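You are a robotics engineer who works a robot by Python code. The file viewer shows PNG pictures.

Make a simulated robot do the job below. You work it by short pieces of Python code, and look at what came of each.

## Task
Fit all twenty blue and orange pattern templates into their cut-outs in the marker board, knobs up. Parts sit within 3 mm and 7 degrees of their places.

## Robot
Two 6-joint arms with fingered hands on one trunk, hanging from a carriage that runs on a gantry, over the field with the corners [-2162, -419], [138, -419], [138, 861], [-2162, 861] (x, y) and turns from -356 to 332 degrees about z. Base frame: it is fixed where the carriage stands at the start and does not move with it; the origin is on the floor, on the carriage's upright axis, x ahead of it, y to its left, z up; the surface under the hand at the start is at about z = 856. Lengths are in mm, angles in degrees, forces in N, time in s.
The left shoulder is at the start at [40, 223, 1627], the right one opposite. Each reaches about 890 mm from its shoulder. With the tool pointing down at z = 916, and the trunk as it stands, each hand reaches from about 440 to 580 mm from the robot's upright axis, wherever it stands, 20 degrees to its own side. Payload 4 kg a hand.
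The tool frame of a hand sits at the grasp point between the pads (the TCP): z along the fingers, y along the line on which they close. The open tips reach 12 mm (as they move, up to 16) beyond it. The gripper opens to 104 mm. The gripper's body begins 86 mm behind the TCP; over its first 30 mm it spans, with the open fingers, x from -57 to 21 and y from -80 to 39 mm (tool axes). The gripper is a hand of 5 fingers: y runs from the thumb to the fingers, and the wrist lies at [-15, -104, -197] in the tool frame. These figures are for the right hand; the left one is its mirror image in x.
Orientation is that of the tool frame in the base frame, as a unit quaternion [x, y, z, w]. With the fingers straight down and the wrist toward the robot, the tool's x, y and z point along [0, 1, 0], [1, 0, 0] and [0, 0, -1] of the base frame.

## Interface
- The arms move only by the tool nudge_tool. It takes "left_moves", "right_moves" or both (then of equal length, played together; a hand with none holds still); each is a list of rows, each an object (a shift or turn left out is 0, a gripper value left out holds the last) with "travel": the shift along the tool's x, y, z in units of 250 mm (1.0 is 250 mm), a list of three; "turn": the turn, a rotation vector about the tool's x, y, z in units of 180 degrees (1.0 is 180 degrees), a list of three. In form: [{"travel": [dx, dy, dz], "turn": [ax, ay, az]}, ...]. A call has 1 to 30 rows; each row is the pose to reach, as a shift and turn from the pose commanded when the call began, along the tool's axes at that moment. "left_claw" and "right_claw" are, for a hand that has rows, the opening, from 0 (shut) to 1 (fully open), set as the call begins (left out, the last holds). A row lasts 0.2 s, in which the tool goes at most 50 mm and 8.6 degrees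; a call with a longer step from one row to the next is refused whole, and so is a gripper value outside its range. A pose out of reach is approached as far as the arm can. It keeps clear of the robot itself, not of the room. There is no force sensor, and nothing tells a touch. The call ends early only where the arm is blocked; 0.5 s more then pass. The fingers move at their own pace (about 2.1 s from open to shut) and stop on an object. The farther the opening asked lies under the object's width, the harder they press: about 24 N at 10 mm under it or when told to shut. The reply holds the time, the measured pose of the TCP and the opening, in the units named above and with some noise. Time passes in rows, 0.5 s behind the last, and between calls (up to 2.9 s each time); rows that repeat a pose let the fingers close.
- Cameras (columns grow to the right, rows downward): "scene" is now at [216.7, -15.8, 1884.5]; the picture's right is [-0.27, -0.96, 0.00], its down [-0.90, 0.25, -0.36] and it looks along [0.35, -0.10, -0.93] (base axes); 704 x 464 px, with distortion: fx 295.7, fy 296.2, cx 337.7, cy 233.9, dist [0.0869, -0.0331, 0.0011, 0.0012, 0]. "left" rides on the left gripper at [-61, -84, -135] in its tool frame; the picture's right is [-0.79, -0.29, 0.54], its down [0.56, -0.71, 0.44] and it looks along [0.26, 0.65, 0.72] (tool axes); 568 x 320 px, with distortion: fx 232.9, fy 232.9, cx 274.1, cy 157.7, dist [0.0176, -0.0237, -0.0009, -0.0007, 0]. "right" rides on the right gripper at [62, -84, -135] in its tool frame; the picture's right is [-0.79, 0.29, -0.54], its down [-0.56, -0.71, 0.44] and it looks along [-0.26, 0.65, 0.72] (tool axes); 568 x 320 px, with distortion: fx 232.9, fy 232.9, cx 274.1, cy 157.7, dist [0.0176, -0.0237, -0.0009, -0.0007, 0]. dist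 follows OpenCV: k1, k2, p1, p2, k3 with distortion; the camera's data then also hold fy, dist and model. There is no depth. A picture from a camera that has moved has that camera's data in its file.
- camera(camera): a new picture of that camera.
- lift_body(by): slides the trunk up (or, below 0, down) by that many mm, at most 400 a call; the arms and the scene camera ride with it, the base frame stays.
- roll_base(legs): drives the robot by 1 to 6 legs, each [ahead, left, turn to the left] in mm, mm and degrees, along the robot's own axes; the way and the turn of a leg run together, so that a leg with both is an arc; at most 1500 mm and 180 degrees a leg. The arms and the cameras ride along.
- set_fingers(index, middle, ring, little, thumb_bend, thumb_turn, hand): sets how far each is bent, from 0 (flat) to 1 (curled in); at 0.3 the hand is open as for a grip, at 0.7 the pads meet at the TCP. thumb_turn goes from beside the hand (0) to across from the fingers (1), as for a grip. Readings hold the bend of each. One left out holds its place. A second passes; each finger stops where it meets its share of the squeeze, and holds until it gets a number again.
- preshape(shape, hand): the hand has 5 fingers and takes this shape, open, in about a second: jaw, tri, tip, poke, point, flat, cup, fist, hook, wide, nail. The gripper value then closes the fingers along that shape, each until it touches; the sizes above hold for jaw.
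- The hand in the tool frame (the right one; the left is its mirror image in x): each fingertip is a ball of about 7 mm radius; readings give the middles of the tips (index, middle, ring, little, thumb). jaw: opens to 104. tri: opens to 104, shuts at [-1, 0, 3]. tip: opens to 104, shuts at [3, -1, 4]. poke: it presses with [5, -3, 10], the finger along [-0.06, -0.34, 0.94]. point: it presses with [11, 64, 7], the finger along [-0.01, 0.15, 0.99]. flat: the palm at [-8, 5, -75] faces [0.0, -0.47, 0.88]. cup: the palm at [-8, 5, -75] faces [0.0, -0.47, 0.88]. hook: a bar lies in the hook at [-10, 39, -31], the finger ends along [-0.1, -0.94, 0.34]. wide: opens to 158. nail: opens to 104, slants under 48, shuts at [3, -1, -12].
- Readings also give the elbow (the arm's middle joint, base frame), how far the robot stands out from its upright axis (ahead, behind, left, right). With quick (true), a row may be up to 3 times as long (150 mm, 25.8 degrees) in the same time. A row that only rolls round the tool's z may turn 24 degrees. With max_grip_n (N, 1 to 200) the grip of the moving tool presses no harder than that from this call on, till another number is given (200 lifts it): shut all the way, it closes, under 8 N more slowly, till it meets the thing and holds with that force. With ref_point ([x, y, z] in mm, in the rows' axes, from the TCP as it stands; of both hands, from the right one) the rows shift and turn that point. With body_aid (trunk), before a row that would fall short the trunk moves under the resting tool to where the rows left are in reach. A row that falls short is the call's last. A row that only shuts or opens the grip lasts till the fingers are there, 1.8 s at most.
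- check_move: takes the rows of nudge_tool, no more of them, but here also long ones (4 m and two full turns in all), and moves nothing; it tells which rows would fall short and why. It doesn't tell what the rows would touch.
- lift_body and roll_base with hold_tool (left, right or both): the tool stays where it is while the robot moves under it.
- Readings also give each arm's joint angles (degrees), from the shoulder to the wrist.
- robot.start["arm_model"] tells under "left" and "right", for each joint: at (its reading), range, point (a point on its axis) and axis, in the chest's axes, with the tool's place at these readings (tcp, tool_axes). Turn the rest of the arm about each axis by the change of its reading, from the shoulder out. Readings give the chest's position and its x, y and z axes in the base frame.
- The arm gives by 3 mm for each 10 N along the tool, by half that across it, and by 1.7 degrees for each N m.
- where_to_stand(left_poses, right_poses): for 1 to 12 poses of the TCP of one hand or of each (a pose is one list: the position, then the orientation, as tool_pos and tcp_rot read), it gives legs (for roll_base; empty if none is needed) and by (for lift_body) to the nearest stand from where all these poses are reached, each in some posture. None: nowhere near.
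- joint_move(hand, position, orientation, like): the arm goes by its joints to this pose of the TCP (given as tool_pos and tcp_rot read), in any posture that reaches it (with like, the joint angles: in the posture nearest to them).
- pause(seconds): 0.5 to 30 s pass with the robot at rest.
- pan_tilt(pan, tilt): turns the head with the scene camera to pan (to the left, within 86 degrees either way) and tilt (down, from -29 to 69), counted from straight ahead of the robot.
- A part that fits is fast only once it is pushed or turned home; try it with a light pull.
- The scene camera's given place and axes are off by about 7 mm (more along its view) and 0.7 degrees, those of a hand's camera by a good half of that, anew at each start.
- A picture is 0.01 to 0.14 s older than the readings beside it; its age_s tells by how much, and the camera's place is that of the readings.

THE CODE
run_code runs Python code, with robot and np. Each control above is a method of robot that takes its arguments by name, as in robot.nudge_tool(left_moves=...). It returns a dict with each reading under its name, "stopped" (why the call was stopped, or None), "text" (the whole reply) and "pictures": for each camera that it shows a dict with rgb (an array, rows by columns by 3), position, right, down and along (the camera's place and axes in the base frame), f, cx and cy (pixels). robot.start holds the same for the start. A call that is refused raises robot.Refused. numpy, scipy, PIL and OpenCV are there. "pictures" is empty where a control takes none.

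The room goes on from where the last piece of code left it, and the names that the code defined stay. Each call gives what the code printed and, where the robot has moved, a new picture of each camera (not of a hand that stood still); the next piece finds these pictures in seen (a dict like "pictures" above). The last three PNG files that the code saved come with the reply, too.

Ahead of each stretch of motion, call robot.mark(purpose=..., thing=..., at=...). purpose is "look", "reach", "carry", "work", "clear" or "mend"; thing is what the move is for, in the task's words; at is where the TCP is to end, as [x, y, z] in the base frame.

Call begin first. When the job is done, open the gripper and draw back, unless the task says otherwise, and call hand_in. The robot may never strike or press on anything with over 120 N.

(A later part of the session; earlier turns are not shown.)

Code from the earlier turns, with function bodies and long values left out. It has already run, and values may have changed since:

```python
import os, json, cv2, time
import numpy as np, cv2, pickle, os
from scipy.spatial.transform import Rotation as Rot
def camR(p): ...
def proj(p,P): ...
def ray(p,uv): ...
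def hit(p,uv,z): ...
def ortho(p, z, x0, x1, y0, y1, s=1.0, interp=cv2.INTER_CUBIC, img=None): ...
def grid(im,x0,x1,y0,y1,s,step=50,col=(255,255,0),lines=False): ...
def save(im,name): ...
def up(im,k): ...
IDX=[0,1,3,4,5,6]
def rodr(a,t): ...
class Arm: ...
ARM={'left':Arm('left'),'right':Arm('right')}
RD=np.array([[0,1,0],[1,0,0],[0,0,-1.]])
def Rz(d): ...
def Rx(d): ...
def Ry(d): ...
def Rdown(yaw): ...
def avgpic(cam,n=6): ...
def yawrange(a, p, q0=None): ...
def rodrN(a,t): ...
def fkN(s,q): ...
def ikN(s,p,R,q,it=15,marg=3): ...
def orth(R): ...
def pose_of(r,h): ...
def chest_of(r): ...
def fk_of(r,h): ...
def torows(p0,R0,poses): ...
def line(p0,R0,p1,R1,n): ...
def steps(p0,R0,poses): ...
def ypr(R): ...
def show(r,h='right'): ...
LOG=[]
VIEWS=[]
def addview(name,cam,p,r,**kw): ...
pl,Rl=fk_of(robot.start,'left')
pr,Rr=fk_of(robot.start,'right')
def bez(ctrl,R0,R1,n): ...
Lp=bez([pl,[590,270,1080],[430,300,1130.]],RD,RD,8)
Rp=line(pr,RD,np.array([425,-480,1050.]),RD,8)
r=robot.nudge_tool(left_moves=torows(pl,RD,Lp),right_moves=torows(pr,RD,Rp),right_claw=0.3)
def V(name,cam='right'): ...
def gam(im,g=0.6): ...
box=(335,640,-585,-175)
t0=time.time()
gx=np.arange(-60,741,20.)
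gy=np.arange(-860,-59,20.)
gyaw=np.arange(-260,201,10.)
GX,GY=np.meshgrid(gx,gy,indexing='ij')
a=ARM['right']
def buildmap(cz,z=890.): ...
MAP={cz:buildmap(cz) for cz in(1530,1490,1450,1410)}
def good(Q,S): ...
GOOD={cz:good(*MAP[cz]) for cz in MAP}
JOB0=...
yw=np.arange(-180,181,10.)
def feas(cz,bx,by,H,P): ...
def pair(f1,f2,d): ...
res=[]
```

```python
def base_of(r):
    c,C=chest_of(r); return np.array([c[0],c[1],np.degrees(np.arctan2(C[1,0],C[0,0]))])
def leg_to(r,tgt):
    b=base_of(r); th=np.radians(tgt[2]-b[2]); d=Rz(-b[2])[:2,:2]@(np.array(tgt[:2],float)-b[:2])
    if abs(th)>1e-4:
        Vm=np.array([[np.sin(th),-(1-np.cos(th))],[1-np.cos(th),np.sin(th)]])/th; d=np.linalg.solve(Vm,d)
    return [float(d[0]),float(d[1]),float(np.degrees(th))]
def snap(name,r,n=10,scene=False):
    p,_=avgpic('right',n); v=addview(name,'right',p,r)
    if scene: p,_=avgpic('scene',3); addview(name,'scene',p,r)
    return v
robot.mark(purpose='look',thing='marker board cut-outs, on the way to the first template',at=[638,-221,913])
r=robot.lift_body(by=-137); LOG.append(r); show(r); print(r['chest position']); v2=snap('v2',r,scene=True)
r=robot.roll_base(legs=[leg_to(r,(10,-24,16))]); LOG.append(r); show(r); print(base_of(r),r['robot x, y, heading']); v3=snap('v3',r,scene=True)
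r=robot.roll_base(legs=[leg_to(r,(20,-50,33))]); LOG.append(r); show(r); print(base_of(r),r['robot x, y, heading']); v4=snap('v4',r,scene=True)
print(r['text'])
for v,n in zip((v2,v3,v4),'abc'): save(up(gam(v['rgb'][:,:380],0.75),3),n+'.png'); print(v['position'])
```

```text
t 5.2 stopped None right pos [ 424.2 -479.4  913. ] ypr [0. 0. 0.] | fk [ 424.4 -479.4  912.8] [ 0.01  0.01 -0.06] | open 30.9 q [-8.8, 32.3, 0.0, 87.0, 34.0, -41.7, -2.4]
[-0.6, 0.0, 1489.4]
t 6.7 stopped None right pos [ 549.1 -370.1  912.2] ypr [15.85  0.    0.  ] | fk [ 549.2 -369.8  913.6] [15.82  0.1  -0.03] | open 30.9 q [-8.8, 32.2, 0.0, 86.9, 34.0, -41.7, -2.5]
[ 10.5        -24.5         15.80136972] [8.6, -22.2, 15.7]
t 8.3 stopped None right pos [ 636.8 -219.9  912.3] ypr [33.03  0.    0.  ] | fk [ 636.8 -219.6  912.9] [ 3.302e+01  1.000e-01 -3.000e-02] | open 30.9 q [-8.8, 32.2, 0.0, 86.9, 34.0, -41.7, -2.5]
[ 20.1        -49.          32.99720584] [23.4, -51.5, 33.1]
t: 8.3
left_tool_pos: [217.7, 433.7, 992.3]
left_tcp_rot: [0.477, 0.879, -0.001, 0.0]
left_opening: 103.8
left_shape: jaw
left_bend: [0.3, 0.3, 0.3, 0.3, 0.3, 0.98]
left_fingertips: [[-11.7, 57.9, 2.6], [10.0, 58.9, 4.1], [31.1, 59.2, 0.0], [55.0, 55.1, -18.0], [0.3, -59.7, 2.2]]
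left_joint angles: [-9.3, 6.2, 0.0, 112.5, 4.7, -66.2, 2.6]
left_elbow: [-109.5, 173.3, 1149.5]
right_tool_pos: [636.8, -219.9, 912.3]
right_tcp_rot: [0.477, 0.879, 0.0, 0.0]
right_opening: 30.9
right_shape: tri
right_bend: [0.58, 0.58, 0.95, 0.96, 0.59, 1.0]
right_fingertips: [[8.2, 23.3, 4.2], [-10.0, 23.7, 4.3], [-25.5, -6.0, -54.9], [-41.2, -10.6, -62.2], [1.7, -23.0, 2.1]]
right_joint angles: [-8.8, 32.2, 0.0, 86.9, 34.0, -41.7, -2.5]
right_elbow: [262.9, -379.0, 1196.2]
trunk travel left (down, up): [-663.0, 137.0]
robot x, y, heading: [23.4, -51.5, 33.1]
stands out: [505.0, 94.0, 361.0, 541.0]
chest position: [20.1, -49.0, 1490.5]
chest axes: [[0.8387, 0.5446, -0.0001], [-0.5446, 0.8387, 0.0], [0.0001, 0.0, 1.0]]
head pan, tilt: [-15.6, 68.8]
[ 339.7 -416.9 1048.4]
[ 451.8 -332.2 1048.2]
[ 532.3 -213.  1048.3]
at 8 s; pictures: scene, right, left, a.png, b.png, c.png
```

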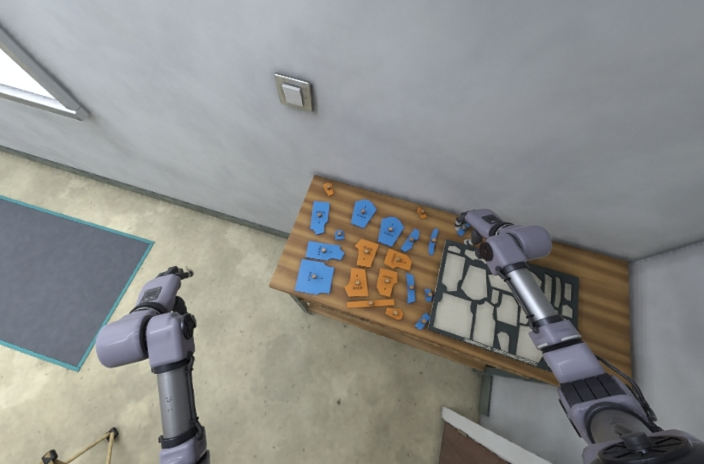

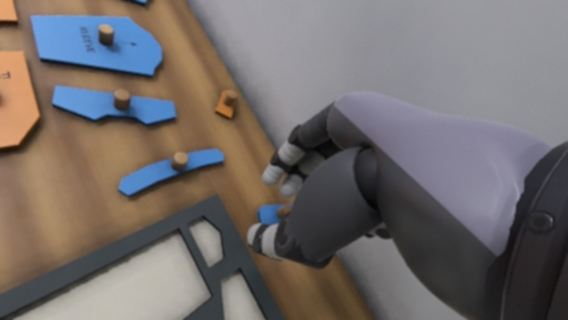

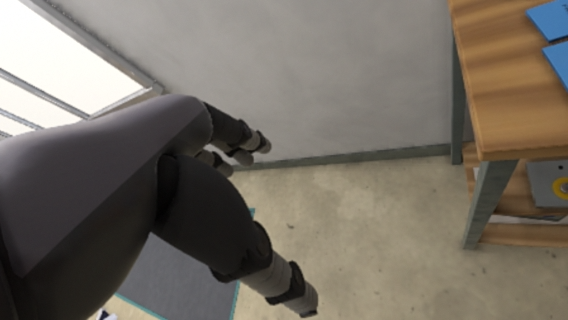

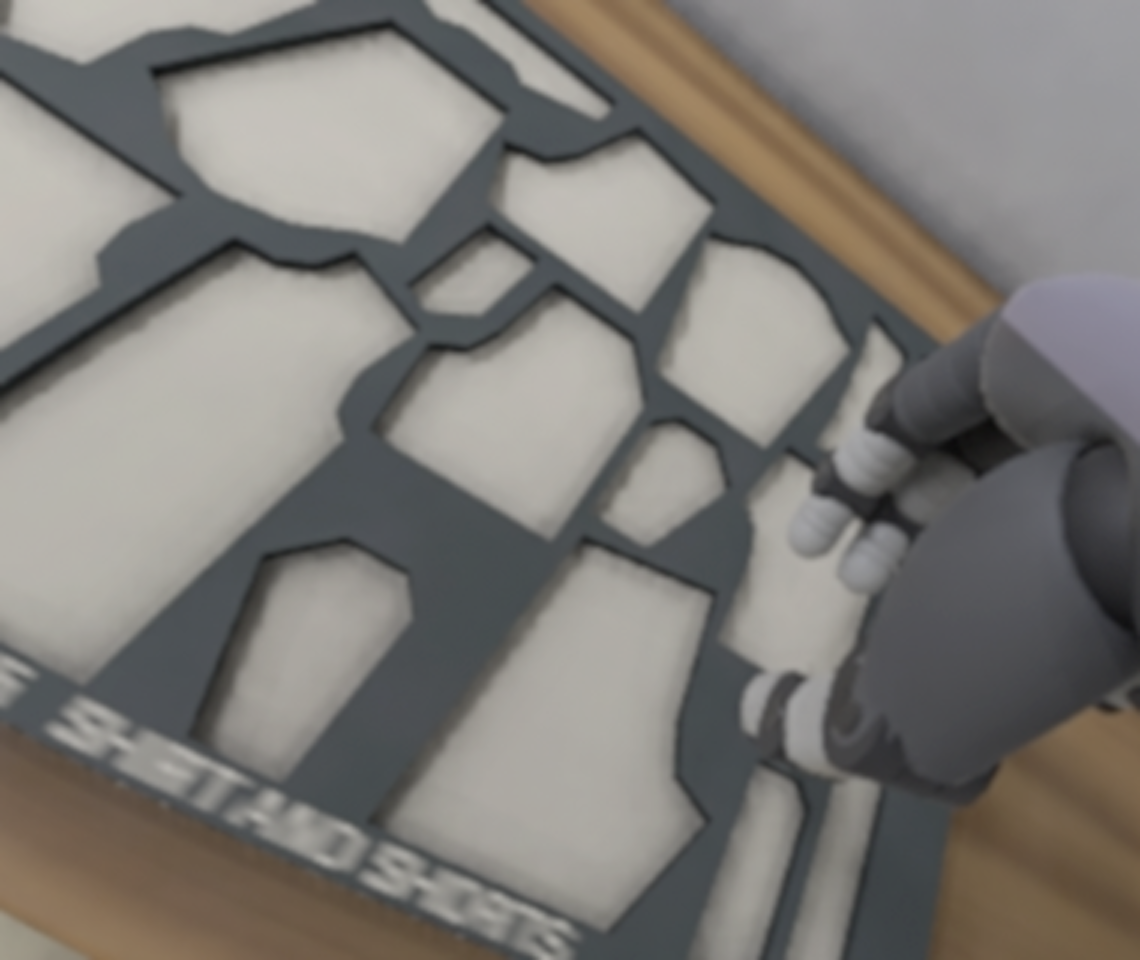

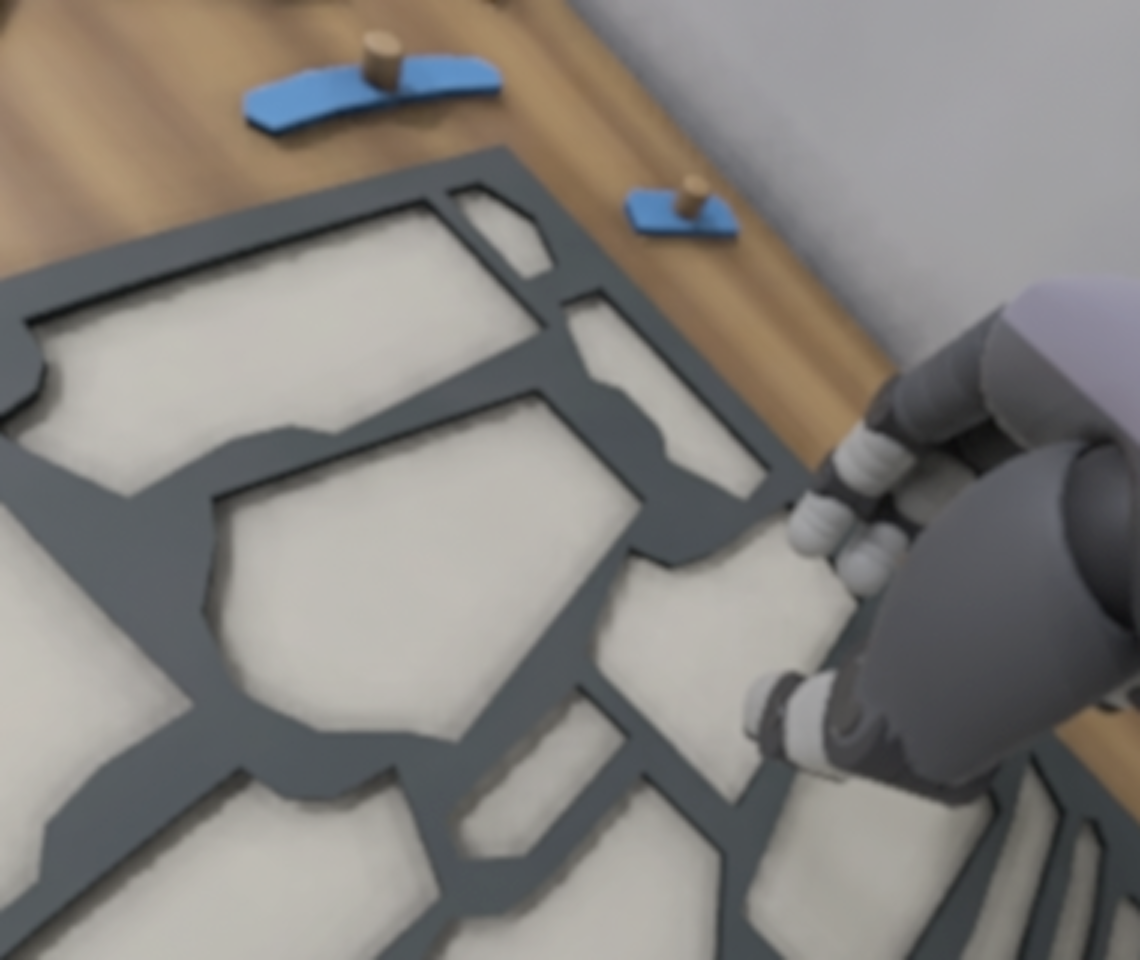

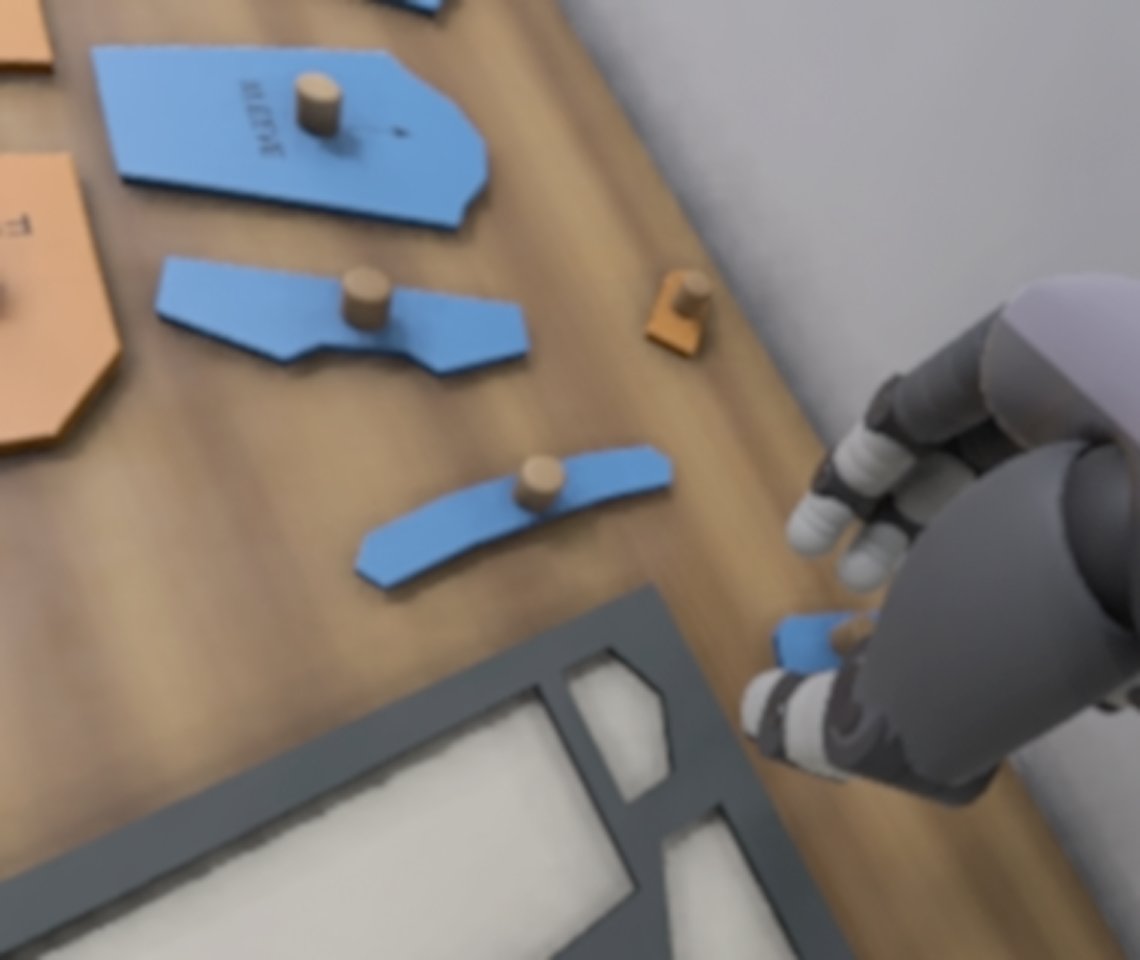

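```python
pickle.dump((VIEWS,[{k:v for k,v in r.items() if k!='pictures'} for r in LOG]),open('views.pkl','wb'))
TR={
'a':[(85,163),(85,105),(155,85),(220,110),(220,163)],
'b':[(265,82),(587,86),(587,152),(490,194),(458,168),(385,168),(360,194),(265,150)],
'c':[(83,183),(285,186),(283,440),(255,465),(246,510),(253,585),(156,615),(143,578),(118,560),(83,550)],
'd':[(337,250),(513,252),(563,545),(525,572),(490,600),(422,622),(355,598),(283,543)],
'e':[(622,98),(788,122),(799,422),(590,418),(543,310),(580,288),(603,245)],
'f':[(860,487),(802,198),(840,172),(878,137),(938,118),(1008,140),(1082,205),(1030,487)],
'g':[(1093,97),(1176,124),(1177,265),(1174,402),(1090,424),(1098,262)],
'h':[(1200,105),(1230,95),(1256,112),(1270,215),(1270,320),(1256,420),(1228,434),(1197,420),(1209,320),(1209,215)],
'i':[(1292,140),(1366,140),(1366,322),(1310,322),(1292,303)],
'j':[(1277,497),(1277,400),(1330,370),(1385,400),(1385,497)],
'k':[(600,443),(673,445),(673,565),(632,600),(600,578)],
'l':[(698,458),(818,459),(872,530),(873,752),(678,752),(660,632),(688,612),(696,560)],
'm':[(888,700),(886,560),(920,523),(970,523),(1008,572),(962,703)],
'n':[(1050,458),(1247,459),(1245,685),(1190,755),(1076,755),(1070,650),(1060,598),(1032,578)],
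'o':[(1262,518),(1330,518),(1330,1027),(1262,1027)],
'p':[(115,645),(413,646),(411,700),(421,745),(447,766),(446,1027),(82,1027),(82,766),(107,745),(117,700)],
'q':[(470,650),(505,645),(530,625),(543,592),(643,625),(637,700),(645,745),(671,768),(670,1027),(470,1027)],
'r':[(745,1027),(695,890),(735,847),(785,847),(816,880),(814,1027)],
's':[(893,727),(1055,705),(1075,845),(1097,892),(1143,915),(1095,1027),(882,1027)],
't':[(1170,842),(1225,842),(1244,860),(1244,1027),(1170,1027)]}
def ccw(P):
    a=0.5*np.sum(P[:,0]*np.roll(P[:,1],-1)-np.roll(P[:,0],-1)*P[:,1]); return P if a>0 else P[::-1].copy()
def centroid(P):
    x,y=P[:,0],P[:,1]; x1,y1=np.roll(x,-1),np.roll(y,-1); c=x*y1-x1*y
    return np.array([((x+x1)*c).sum(),((y+y1)*c).sum()])/(3*c.sum())
POLY={k:ccw(np.array([(640-r/3.6,-175-c/3.6) for c,r in v])) for k,v in TR.items()}
POLY['BOARD']=ccw(np.array([(630,-186),(630,-572),(344,-572),(344,-186.)]))
for v in VIEWS:
    if v['cam']=='right':
        p,R=pose_of(v['read'],'right'); pf,Rf=fk_of(v['read'],'right'); C=camR(v)
        print(v['name'],(C.T@(p-v['position'])).round(2),(C.T@(pf-v['position'])).round(2),np.degrees(Rot.from_matrix(C.T@R).as_rotvec()).round(2),np.degrees(Rot.from_matrix(C.T@Rf).as_rotvec()).round(2))
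# edge profiles
import matplotlib; matplotlib.use('Agg'); import matplotlib.pyplot as plt
def prof(v,p0,p1,R=9):
    p0=np.array(p0,float);p1=np.array(p1,float); t=(p1-p0)/np.linalg.norm(p1-p0); n=np.array([-t[1],t[0]])
    s=np.linspace(0.2,0.8,30); d=np.arange(-R,R+.1,0.25)
    P=p0+s[:,None,None]*(p1-p0)+d[None,:,None]*n
    return d,cv2.remap(v['rgb'].astype(np.float32),P[...,0].astype(np.float32),P[...,1].astype(np.float32),cv2.INTER_CUBIC).mean(0)
fig,ax=plt.subplots(2,3,figsize=(16,9))
for a_,(v,p0,p1) in zip(ax.ravel(),[(v3,(28,322),(430,200)),(v3,(460,742),(645,500)),(v2,(345,440),(90,685)),(v2,(378,825),(585,540)),(v4,(122,180),(458,228)),(v4,(93,47),(388,52))]):
    d,pr_=prof(v,np.array(p0)/3-0.33,np.array(p1)/3-0.33)
    for k,c in enumerate('rgb'): a_.plot(d,pr_[:,k],c)
    a_.grid()
plt.tight_layout(); plt.savefig('a.png',dpi=80)
```

```text
start [  1.01  34.04 169.21] [ -0.69  33.97 168.33] [  35.04  -47.49 -140.87] [  35.07  -47.53 -140.9 ]
v1 [  0.74  33.55 168.39] [ -0.5   33.13 168.68] [  35.05  -47.52 -140.84] [  35.15  -47.43 -140.81]
v2 [  0.37  34.24 167.95] [  0.33  34.19 168.16] [  35.    -47.37 -140.73] [  34.94  -47.4  -140.77]
v3 [1.0000e-01 3.5650e+01 1.6772e+02] [  0.71  34.79 166.8 ] [  35.    -47.43 -140.85] [  34.99  -47.57 -140.81]
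v4 [4.0000e-02 3.5050e+01 1.6803e+02] [  0.22  34.56 167.69] [  35.    -47.41 -140.83] [  35.    -47.55 -140.81]
Traceback (most recent call last):
  File "code13", line 36, in <module>
    import matplotlib; matplotlib.use('Agg'); import matplotlib.pyplot as plt
    ^^^^^^^^^^^^^^^^^
ModuleNotFoundError: No module named 'matplotlib'
at 8 s; pictures: none, as the robot has not moved
```

```python
def prof(v,p0,p1,R=9):
    p0=np.array(p0,float);p1=np.array(p1,float); t=(p1-p0)/np.linalg.norm(p1-p0); n=np.array([-t[1],t[0]])
    s=np.linspace(0.2,0.8,30); d=np.arange(-R,R+.1,0.25)
    P=p0+s[:,None,None]*(p1-p0)+d[None,:,None]*n
    return d,cv2.remap(v['rgb'].astype(np.float32),P[...,0].astype(np.float32),P[...,1].astype(np.float32),cv2.INTER_CUBIC).mean(0)
def plotp(d,pr):
    im=np.full((400,480,3),255,np.uint8)
    for x in range(-9,10): cv2.line(im,(int(240+x*25),0),(int(240+x*25),400),(220,220,220),1)
    for y in range(0,256,50): cv2.line(im,(0,int(395-y*1.5)),(480,int(395-y*1.5)),(200,200,200),1)
    for k,c in enumerate([(255,0,0),(0,160,0),(0,0,255)]):
        cv2.polylines(im,[np.stack([240+d*25,395-pr[:,k]*1.5],1).astype(np.int32)],False,c,1,cv2.LINE_AA)
    cv2.rectangle(im,(0,0),(479,399),(0,0,0),1); return im
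ims=[plotp(*prof(v,np.array(p0)/3-0.33,np.array(p1)/3-0.33)) for v,p0,p1 in [(v3,(28,322),(430,200)),(v3,(460,742),(645,500)),(v2,(345,440),(90,685)),(v2,(378,825),(585,540)),(v4,(122,180),(458,228)),(v4,(93,47),(388,52)),(v4,(0,448),(58,440)),(v4,(72,152),(120,350)),(v3,(0,280),(505,147))]]
save(np.vstack([np.hstack(ims[i*3:i*3+3]) for i in range(3)]),'a.png')
```

```text
at 8 s; pictures: a.png
```

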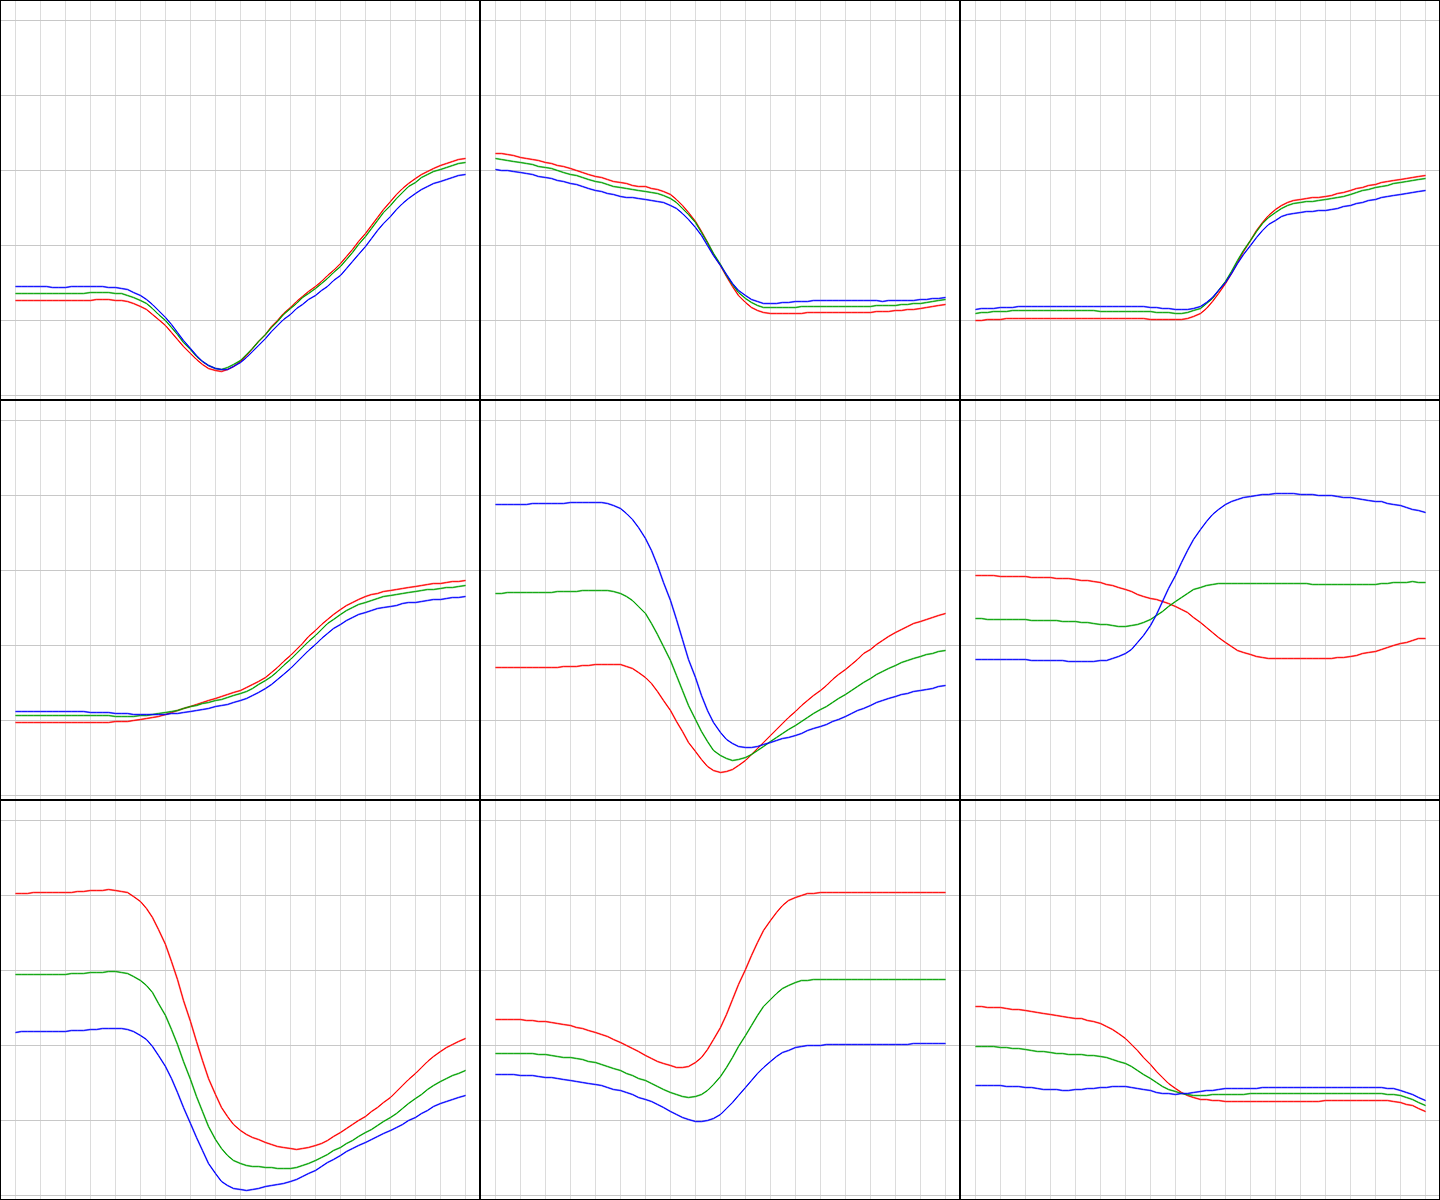

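```python
lib5 = r'''
from scipy.special import ndtr
import scipy.sparse as sp, scipy.sparse.linalg as spl
SIG={'right':1.1,'left':0.8,'scene':0.7}
HANDPOLY=np.array([(340,92),(385,97),(440,105),(520,128),(568,145),(568,320),(472,320),(420,285),(395,245),(365,240),(332,262),(322,270),(270,260),(248,245),(246,228),(255,222),(277,222),(288,205),(282,200),(262,182),(262,170),(275,145),(295,123),(335,100)])
LEFTPOLY=np.array([(0,135),(120,110),(180,90),(205,98),(272,140),(272,160),(240,180),(256,220),(305,262),(320,300),(320,320),(0,320)])
class Par:
    def __init__(s): s.v={}; s.prior={}
    def add(s,k,val,sig=1e3,mean=None):
        s.v[k]=np.array(val,float).ravel().copy(); s.prior[k]=(s.v[k].copy() if mean is None else np.zeros_like(s.v[k])+mean,np.zeros_like(s.v[k])+sig)
    def __getitem__(s,k): return s.v[k]
def camof(v):
    d=PAR['cam',v['cam']].copy()
    if ('view',v['name'],v['cam']) in PAR.v: d=d+PAR['view',v['name'],v['cam']]
    C=camR(v); Cn=C@Rot.from_rotvec(d[:3]).as_matrix()
    p={k:v[k] for k in('f','fy','cx','cy','dist','rgb')}
    k=PAR['intr',v['cam']]; p['f']=v['f']*(1+k[0]); p['fy']=v['fy']*(1+k[0]); p['cx']=v['cx']+k[1]; p['cy']=v['cy']+k[2]
    p.update(position=v['position']+C@d[3:],right=Cn[:,0],down=Cn[:,1],along=Cn[:,2]); return p
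def poly(k): return PAR['poly',k].reshape(-1,2)
def outn(P):
    e=np.roll(P,-1,0)-P; L=np.linalg.norm(e,axis=1); return np.stack([e[:,1],-e[:,0]],1)/L[:,None],L
def offset(P,c):
    n,_=outn(P); m=np.roll(n,1,0); return P+c*(n+m)/(1+(n*m).sum(1))[:,None]
def piecepoly(k): return offset(poly(k),-PAR['clear'][0])-PAR['knob',k]
def pieceT(key,v=None):
    # rotation and origin (knob foot on the top face) of a piece state
    x=PAR[key]
    if key[0]=='table': return Rz(x[2]),np.array([x[0],x[1],PAR['zt'][0]+PAR['th'][0]])
    if key[0]=='free': return Rot.from_rotvec(np.radians([x[4],x[5],0])).as_matrix()@Rz(x[2]),np.array([x[0],x[1],x[3]])
    if key[0]=='seat': return Rz(x[2]),np.array([x[0],x[1],PAR['zs'][0]])
def to3(P,z=0.): return np.concatenate([P,np.zeros(P.shape[:-1]+(1,))+z],-1)
def knobpts(R,t,n=20):
    a=np.arange(n)*2*np.pi/n; r,h=PAR['kr'][0],PAR['kh'][0]; c=np.stack([r*np.cos(a),r*np.sin(a)],1)
    return np.vstack([to3(c,0),to3(c,h)])@R.T+t
def fillhull(m,uv,val=255):
    if np.isfinite(uv).all(): cv2.fillConvexPoly(m,cv2.convexHull((uv*16).astype(np.int32)),val,8,4)
def fillpoly(m,uv,val=255):
    if np.isfinite(uv).all(): cv2.fillPoly(m,[(uv*16).astype(np.int32)],val,8,4)
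def dense(P,step=6):
    Q=np.roll(P,-1,0); return np.vstack([a+(b-a)*np.linspace(0,1,max(1,int(np.linalg.norm(b-a)/step)),endpoint=False)[:,None] for a,b in zip(P,Q)])
def dil(m,r): return cv2.dilate(m,cv2.getStructuringElement(cv2.MORPH_ELLIPSE,(2*r+1,2*r+1)))
def robotmask(v):
    m=np.zeros(v['rgb'].shape[:2],np.uint8)
    if 'mask' in v: return v['mask'].copy()
    if v['cam']=='right': cv2.fillPoly(m,[HANDPOLY.astype(np.int32)],255)
    elif v['cam']=='left': cv2.fillPoly(m,[LEFTPOLY.astype(np.int32)],255)
    else:
        c,C=chest_of(v['read']); p=camof(v)
        for h in('left','right'):
            t,R,pts,axs=ARM[h].fk(np.array(v['read'][h+'_joint angles'])[IDX]); sx=1 if h=='right' else -1
            w=pts[4]; a=axs[4]; a=a*np.sign((pts[3]+axs[3]*((w-pts[3])@axs[3])-w)@a)
            for A_,B_,rad in[(pts[1],pts[2],55),(pts[2],pts[3],50),(pts[3],w+a*62,36),(w-a*15,w+a*75,48),(w,t+R@[-15*sx,-10,-80],46),(t+R@[-15*sx,10,-80],t+R@[-5*sx,30,-15],30),(t+R@[0,-50,-100],t+R@[0,-30,-10],26),(t+R@[50*sx,-84,-140],t+R@[62*sx,-84,-135],25)]:
                for s in np.linspace(0,1,10):
                    P=c+C@(A_+(B_-A_)*s); uv=proj(p,P)
                    if np.isfinite(uv).all(): cv2.circle(m,(int(uv[0]),int(uv[1])),int(1.08*rad*p['f']/max((P-p['position'])@p['along'],30)),255,-1)
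    return m
def samples(p,P3,N3,th,step=4.,marg=2.2):
    # P3 polygon (3d), N3 edge normals pointing off the top surface; returns edge idx, t, uv, image normal, wall width
    Q3=np.roll(P3,-1,0); out=[]; H,W=p['rgb'].shape[:2]
    tt=np.linspace(0,1,25); U=proj(p,P3[:,None]+(Q3-P3)[:,None]*tt[None,:,None])
    E=[];T=[]
    for i in range(len(P3)):
        u=U[i]; ok=np.isfinite(u[:,0])
        if ok.sum()<2: continue
        s=np.r_[0,np.cumsum(np.linalg.norm(np.diff(u[ok],axis=0),axis=1))]; L=s[-1]-2*marg
        if L<0.5: continue
        n=max(1,int(round(L/step))); T.append(np.interp(marg+(np.arange(n)+.5)*L/n,s,tt[ok])); E.append(np.full(n,i))
    if not E: return None
    E=np.concatenate(E);T=np.concatenate(T); X=P3[E]+(Q3-P3)[E]*T[:,None]; uv=proj(p,X)
    e=(Q3-P3)[E]; e/=np.linalg.norm(e,axis=1,keepdims=True); tg=proj(p,X+0.3*e)-uv; tg/=np.linalg.norm(tg,axis=1,keepdims=True)
    n=np.stack([tg[:,1],-tg[:,0]],1); sc=((proj(p,X+0.3*N3[E])-uv)*n).sum(1)/0.3; n*=np.sign(sc)[:,None]
    w=((proj(p,X-th)-uv)*n).sum(1)
    ok=np.isfinite(w)&(uv[:,0]>4)&(uv[:,0]<W-5)&(uv[:,1]>4)&(uv[:,1]<H-5)
    return dict(E=E[ok],T=T[ok],uv=uv[ok],n=n[ok],w=w[ok],sc=np.abs(sc[ok]),N3=N3[E][ok],X=X[ok])
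def sub(S,ok): return {k:(x[ok] if isinstance(x,np.ndarray) else x) for k,x in S.items()}
def profiles(img,S,d,half=1.5,interp=cv2.INTER_CUBIC):
    n=S['n']; tg=np.stack([-n[:,1],n[:,0]],1); acc=0; ss=np.linspace(-half,half,4) if half else [0]
    for s in ss:
        P=(S['uv'][:,None]+d[None,:,None]*n[:,None]+s*tg[:,None]).astype(np.float32)
        acc=acc+cv2.remap(img,P[...,0],P[...,1],interp,borderMode=cv2.BORDER_REPLICATE)
    return acc/len(ss)
def fit1d(pr,d,w,lo,hi,sig,R,k,cw,kpen=0.25):
    os_=np.arange(-R,R+1e-6,0.25); w=np.maximum(w,0)
    Wt=np.clip((d[None]-lo[:,None])+.5,0,1)*np.clip((hi[:,None]-d[None])+.5,0,1)
    x=d[None,None,:]-os_[None,:,None]+0*w[:,None,None]; x2=x-w[:,None,None]
    F1=ndtr(x/sig); F2=ndtr(x2/sig); ramp=x2*F2+sig*np.exp(-0.5*(x2/sig)**2)*0.3989
    B=np.stack([1-F1+k*(F1-F2),F1-F2,F2,ramp],-1); BW=B*Wt[:,None,:,None]
    G=np.einsum('nkmi,nkmj->nkij',BW,B)+np.diag([1e-6,kpen,0.01,4.0]); y=pr*cw
    rhs=np.einsum('nkmi,nmc->nkic',BW,y); co=np.linalg.solve(G,rhs)
    cost=(Wt[...,None]*y*y).sum((1,2))[:,None]-(co*rhs).sum((2,3))
    j=np.clip(cost.argmin(1),1,len(os_)-2); i=np.arange(len(w)); c0,c1,c2=cost[i,j-1],cost[i,j],cost[i,j+1]
    cur=np.maximum(c0+c2-2*c1,1e-6); do=(c0-c2)/(2*cur); o=os_[j]+0.25*do
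    rms=np.sqrt(np.maximum(c1,0)/Wt.sum(1)/3)
    se=np.maximum(rms,2.0)*1.6/np.sqrt(cur/2/0.0625)
    return o,se,np.abs(do)<=0.75,co[i,j]/cw,rms
def classes(v):
    im=v['rgb'].astype(np.float32); R,G,B=im[...,0],im[...,1],im[...,2]
    return {'floor':np.minimum(np.minimum(R,B)-88,28-np.abs(R-B)),'b':B-R-18,'o':np.minimum(R-B-80,R-135),'board':np.minimum(12-(R-B),95-R)}
def coarse(img,S,R,sign):
    d=np.arange(-R,R+.01,0.5); pr=profiles(img,S,d,interp=cv2.INTER_LINEAR)*sign
    cr=(pr[:,:-1]>0)&(pr[:,1:]<=0); pos=d[:-1]+0.5*pr[:,:-1]/np.where(cr,pr[:,:-1]-pr[:,1:],1)
    sc=np.where(cr,np.abs(pos),99); j=sc.argmin(1); i=np.arange(len(j))
    return pos[i,j],cr[i,j]
def clearof(mask,S,lo,hi):
    d=np.arange(-8,10.1,1.); m=profiles(mask.astype(np.float32),S,d,interp=cv2.INTER_LINEAR)
    return ~((m>60)&(d[None]>=np.reshape(lo,(-1,1))-0.5)&(d[None]<=np.reshape(hi,(-1,1))+0.5)).any(1)
def measure(v,mode='fine',R=1.5,what=('board','pieces'),only=None):
    p=camof(v); img=v['rgb'].astype(np.float32); sig=SIG[v['cam']]; out=[]; st=v['state']
    rm=dil(robotmask(v),2); km=np.zeros_like(rm); pm={}
    for k,key in st.items():
        Rm,t=pieceT(key); fillhull(km,proj(p,knobpts(Rm,t)))
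        if key[0]=='free':
            m=np.zeros_like(rm); D=dense(piecepoly(k)); 
            for z in(0,-PAR['th'][0]): fillpoly(m,proj(p,to3(D,z)@Rm.T+t))
            pm[k]=dil(m,2)
    km=dil(km,2); occ=rm|km; occ2=occ.copy()
    for m in pm.values(): occ2|=m
    cl=classes(v) if mode=='coarse' else None
    d=np.arange(-5-R,9+R,0.5); step=4. if v['cam']!='scene' else 3.
    if 'board' in what:
        for k in POLY:
            if k in st and st[k][0]=='seat': continue
            P=poly(k); n,_=outn(P); sg=1 if k=='BOARD' else -1
            S=samples(p,to3(P,PAR['zb'][0]),to3(n*sg),np.array([0,0,PAR['depth'][0] if k!='BOARD' else 3.]),step if k!='BOARD' else 8)
            if S is None or not len(S['E']): continue
            if mode=='coarse':
                o,ok=coarse(cl['floor' if k!='BOARD' else 'board'],S,R,sg)
                if k!='BOARD': o=o-np.maximum(S['w'],0); ok&=S['N3'][:,1]>-0.5
                else: ok&=(S['w']<0.3)
                se=np.full(len(o),1.0); ok&=clearof(occ2,S,-3,3)
            else:
                w=np.maximum(S['w'],0); lo=np.full(len(w),-2.4*sig-0.3*R); hi=np.minimum(w,3.5)+2.3*sig+0.3*R
                shad=(S['N3'][:,1]<-0.35)&(k!='BOARD')
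                hi=np.where(shad,np.minimum(w,3.5)+1.2*sig,hi)
                o,se,ok,co,rms=fit1d(profiles(img,S,d),d,w,lo,hi,sig,R,0.35,np.ones(3))
                top=co[:,0]; fl=co[:,2]
                ok&=(top.max(1)<105)&(top.min(1)>18)&(top[:,0]-top[:,2]<10)&(top[:,2]-top[:,0]<28)&clearof(occ2,S,lo,hi)
                if k=='BOARD': ok&=(S['w']<0.3)&(fl[:,0]-fl[:,2]>18)&(fl[:,0]>70); se=se+0.1
                else:
                    ok&=np.where(shad,w>1.7*sig,(w>2*sig)|(fl[:,1]>top[:,1]+32))&(np.abs(fl[:,0]-fl[:,2])<35)
                    se=np.where((w>0.2)&(w<2*sig),se+0.15,se)
                S['co']=co
            S.update(o=o,se=se,kind='pocket',k=k); S=sub(S,ok&(se<1.2))
            if len(S['E']): out.append(S)
    if 'pieces' in what:
        for k,key in st.items():
            if only is not None and k not in only: continue
            Rm,t=pieceT(key); P=piecepoly(k); n,_=outn(P)
            S=samples(p,to3(P)@Rm.T+t,to3(n)@Rm.T,Rm[:,2]*(PAR['th'][0] if key[0]!='seat' else 20.),step)
            if S is None or not len(S['E']): continue
            oc=occ if key[0]=='free' else occ2
            if mode=='coarse':
                o,ok=coarse(cl[COL[k]],S,R,1); se=np.full(len(o),1.0); ok&=clearof(oc,S,-3,3)
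            else:
                w=np.maximum(S['w'],0)
                if key[0]=='seat': w=np.minimum(np.maximum(S['sc']*PAR['clear'][0],0),3)
                lo=np.full(len(w),-2.4*sig-0.3*R); hi=np.minimum(w,2.5)+2.2*sig+0.3*R
                cw=np.array([0.4,1,1.]) if (COL[k]=='b' and key[0]=='table') else np.ones(3)
                o,se,ok,co,rms=fit1d(profiles(img,S,d),d,w,lo,hi,sig,R,0.2,cw); top=co[:,0]
                ok&=((top[:,2]-top[:,0]>30) if COL[k]=='b' else (top[:,0]-top[:,2]>55))&clearof(oc,S,lo,hi)
                S['co']=co
            S.update(o=o,se=se,kind='piece',k=k,key=key); S=sub(S,ok&(se<1.2))
            if len(S['E']): out.append(S)
    for S in out: S['u']=S['uv']+S['o'][:,None]*S['n']
    return out
def resid(v,S,p,jac=True):
    k=S['k']; P=poly(k); nv=len(P); E,T=S['E'],S['T']; E1=(E+1)%nv; N=len(E); ar=np.arange(N); J={}
    if S['kind']=='pocket': X=to3(P[E]*(1-T[:,None])+P[E1]*T[:,None],PAR['zb'][0])
    elif S['kind']=='piece':
        Pp=piecepoly(k); Rm,t=pieceT(S['key']); L=to3(Pp[E]*(1-T[:,None])+Pp[E1]*T[:,None]); X=L@Rm.T+t
    else:
        Rm,t=pieceT(S['key']); L=np.stack([PAR['kr'][0]*np.cos(T),PAR['kr'][0]*np.sin(T),PAR['kh'][0]*S['H']],1); X=L@Rm.T+t
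    uv=proj(p,X); n=S['n']; bk=('bias',v['cam'],S['kind']); r=((uv-S['u'])*n).sum(1)+PAR[bk][0]
    if not jac: return r
    g=np.stack([((proj(p,X+0.01*e)-uv)*n).sum(1)/0.01 for e in np.eye(3)],1)
    C=camR(p); q=(X-p['position'])@C; gq=g@C
    J['cam',v['cam']]=np.hstack([np.cross(gq,q),-gq]); J['view',v['name'],v['cam']]=J['cam',v['cam']]; J[bk]=np.ones((N,1))
    J['intr',v['cam']]=np.stack([((uv-[p['cx'],p['cy']])*n).sum(1),n[:,0],n[:,1]],1)
    if S['kind']=='pocket': gl=g; J['zb']=g[:,2:3]
    else:
        gl=g@Rm; key=S['key']; D=X-t; rot=np.cross(D,g)*np.pi/180
        if key[0]=='free': J[key]=np.stack([g[:,0],g[:,1],rot@Rm[:,2],g[:,2],rot[:,0],rot[:,1]],1)
        else:
            J[key]=np.stack([g[:,0],g[:,1],rot[:,2]],1); J['zt' if key[0]=='table' else 'zs']=g[:,2:3]
        if S['kind']=='piece':
            J['knob',k]=-gl[:,:2]; J['clear']=-(gl[:,:2]*outn(P)[0][E]).sum(1)[:,None]
        else:
            J['kr']=(gl[:,0]*np.cos(T)+gl[:,1]*np.sin(T))[:,None]; J['kh']=(gl[:,2]*S['H'])[:,None]
    if S['kind']!='knob':
        Jp=np.zeros((N,nv,2)); Jp[ar,E]=gl[:,:2]*(1-T[:,None]); Jp[ar,E1]=gl[:,:2]*T[:,None]; J['poly',k]=Jp.reshape(N,-1)
    return r,J
FLOOR={'right':0.15,'left':0.2,'scene':0.3}
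def solve(views,free,it=3,verbose=False,extra=None,rob=2.0):
    keys=[k for k in PAR.v if free(k)]; off={}; n=0
    for k in keys: off[k]=n; n+=len(PAR[k])
    for i in range(it):
        H=np.zeros((n,n)); b=np.zeros(n); allr=[]
        for v in views:
            p=camof(v)
            for S in v['obs']:
                r,J=resid(v,S,p); s=np.hypot(S['se'],FLOOR[v['cam']]); w=1/s**2/(1+(r/s/rob)**2); allr.append(r)
                ks=[k for k in J if k in off]
                if not ks: continue
                idx=np.concatenate([off[k]+np.arange(len(PAR[k])) for k in ks]); Jm=np.nan_to_num(np.hstack([J[k] for k in ks])); w=np.nan_to_num(w); r=np.nan_to_num(r)
                H[np.ix_(idx,idx)]+=Jm.T@(Jm*w[:,None]); b[idx]+=Jm.T@(w*r)
        for k in keys:
            m,s=PAR.prior[k]; j=off[k]+np.arange(len(m)); H[j,j]+=1/s**2; b[j]+=(PAR[k]-m)/s**2
        for r,J in (extra() if extra else []):
            ks=[k for k in J if k in off]
            if not ks: continue
            idx=np.concatenate([off[k]+np.arange(len(PAR[k])) for k in ks]); Jm=np.hstack([J[k] for k in ks])
            H[np.ix_(idx,idx)]+=Jm.T@Jm; b[idx]+=Jm.T@r
        dx=-np.linalg.solve(H,b)
        for k in keys: PAR.v[k]+=dx[off[k]:off[k]+len(PAR[k])]
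    sd=np.sqrt(np.diag(np.linalg.inv(H))); allr=np.concatenate(allr)
    if verbose: print('n',len(allr),'mad px',round(1.48*np.nanmedian(np.abs(allr)),3))
    return {k:sd[off[k]:off[k]+len(PAR[k])] for k in keys}
def overlay(v,k=3,crop=None,g=0.75,obs=True):
    p=camof(v); im=up(gam(v['rgb'],g),k).copy()
    def pl(uv,col,closed=True):
        uv=(uv+0.5)*k-0.5; Q=np.roll(uv,-1,0)
        for a,b in list(zip(uv,Q))[:None if closed else -1]:
            if np.isfinite(a).all() and np.isfinite(b).all(): cv2.line(im,tuple((a*16).astype(int).tolist()),tuple((b*16).astype(int).tolist()),col,1,cv2.LINE_AA,4)
    for kk in POLY: pl(proj(p,to3(dense(poly(kk)),PAR['zb'][0])),(255,255,0))
    for kk,key in v['state'].items():
        Rm,t=pieceT(key); pl(proj(p,to3(dense(piecepoly(kk)))@Rm.T+t),(255,0,255)); kp=knobpts(Rm,t); pl(proj(p,kp[20:]),(0,255,255))
    if obs:
        for S in v.get('obs',[]):
            r=resid(v,S,p,False)
            for u,x in zip(S['u'],r): cv2.circle(im,tuple((((u+0.5)*k-0.5)*16).astype(int).tolist()),24,(0,255,0) if abs(x)<0.5 else (255,0,0),-1,cv2.LINE_AA,4)
    if crop is not None: im=im[crop[1]*k:crop[3]*k,crop[0]*k:crop[2]*k]
    return im
def regview(v,state):
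    v['state']=dict(state); v['obs']=[]
    PAR.add(('view',v['name'],v['cam']),np.zeros(6),[0.0004]*3+[0.15]*3)
'''
open('lib5.py','w').write(lib5); exec(lib5)
COL={k:('o' if k in 'eklmnors' else 'b') for k in TR}
PAR=Par()
for c in('right','left','scene'):
    PAR.add(('cam',c),np.zeros(6),[0.008]*3+[4]*3 if c!='scene' else [0.012]*3+[7]*3)
    PAR.add(('intr',c),np.zeros(3),[0.0005,0.2,0.2])
    for kd in('pocket','piece','knob'): PAR.add(('bias',c,kd),0,0.1)
for k,val,s in[('zt',856,5),('th',3,1),('zb',863,6),('depth',3,1),('clear',1.2,1),('kr',6,1),('kh',15,3),('zs',863,5)]: PAR.add(k,val,s)
for k in POLY:
    PAR.add(('poly',k),POLY[k],4)
    if k!='BOARD': PAR.add(('knob',k),centroid(POLY[k]),3)
for v in VIEWS: regview(v,{})
BV=[v for v in VIEWS if v['cam']!='left']
# start values: heights scale the traced outlines about the v1 camera
c1=V('v1')['position']
for k in POLY:
    P=c1[:2]+(POLY[k]-c1[:2])*(c1[2]-863)/(c1[2]-856); PAR.add(('poly',k),P,4)
    if k!='BOARD': PAR.add(('knob',k),centroid(P),3)
t0=time.time()
for R_ in(7,6,4,3):
    for v in BV: v['obs']=measure(v,'coarse',R_)
    solve(BV,lambda k:k[0]=='cam' or k=='zb',3,True)
for R_ in(3,2):
    for v in BV: v['obs']=measure(v,'coarse',R_)
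    solve(BV,lambda k:k[0] in('cam','poly') or k=='zb',3,True)
print(time.time()-t0,PAR['zb'],PAR['cam','right'],PAR['cam','scene'])
save(overlay(V('v2'),3,(0,0,380,320)),'a.png'); save(overlay(V('v3'),3,(0,0,380,320)),'b.png'); save(overlay(V('v1'),4,(0,20,300,320)),'c.png')
```

```text
n 2181 mad px 1.287
n 2277 mad px 1.16
n 2167 mad px 1.149
n 2029 mad px 0.968
n 2019 mad px 0.279
n 2079 mad px 0.252
6.831377983093262 [859.98824935] [ 3.05595959e-03  6.85313018e-03  3.11958168e-03 -9.57155117e-01
  2.32394179e+00 -5.06860305e+00] [-4.08996219e-03  7.95589849e-03 -7.44565344e-03  5.72235128e+00
  1.88046751e+00 -1.03803558e+00]
at 8 s; pictures: a.png, b.png, c.png
```

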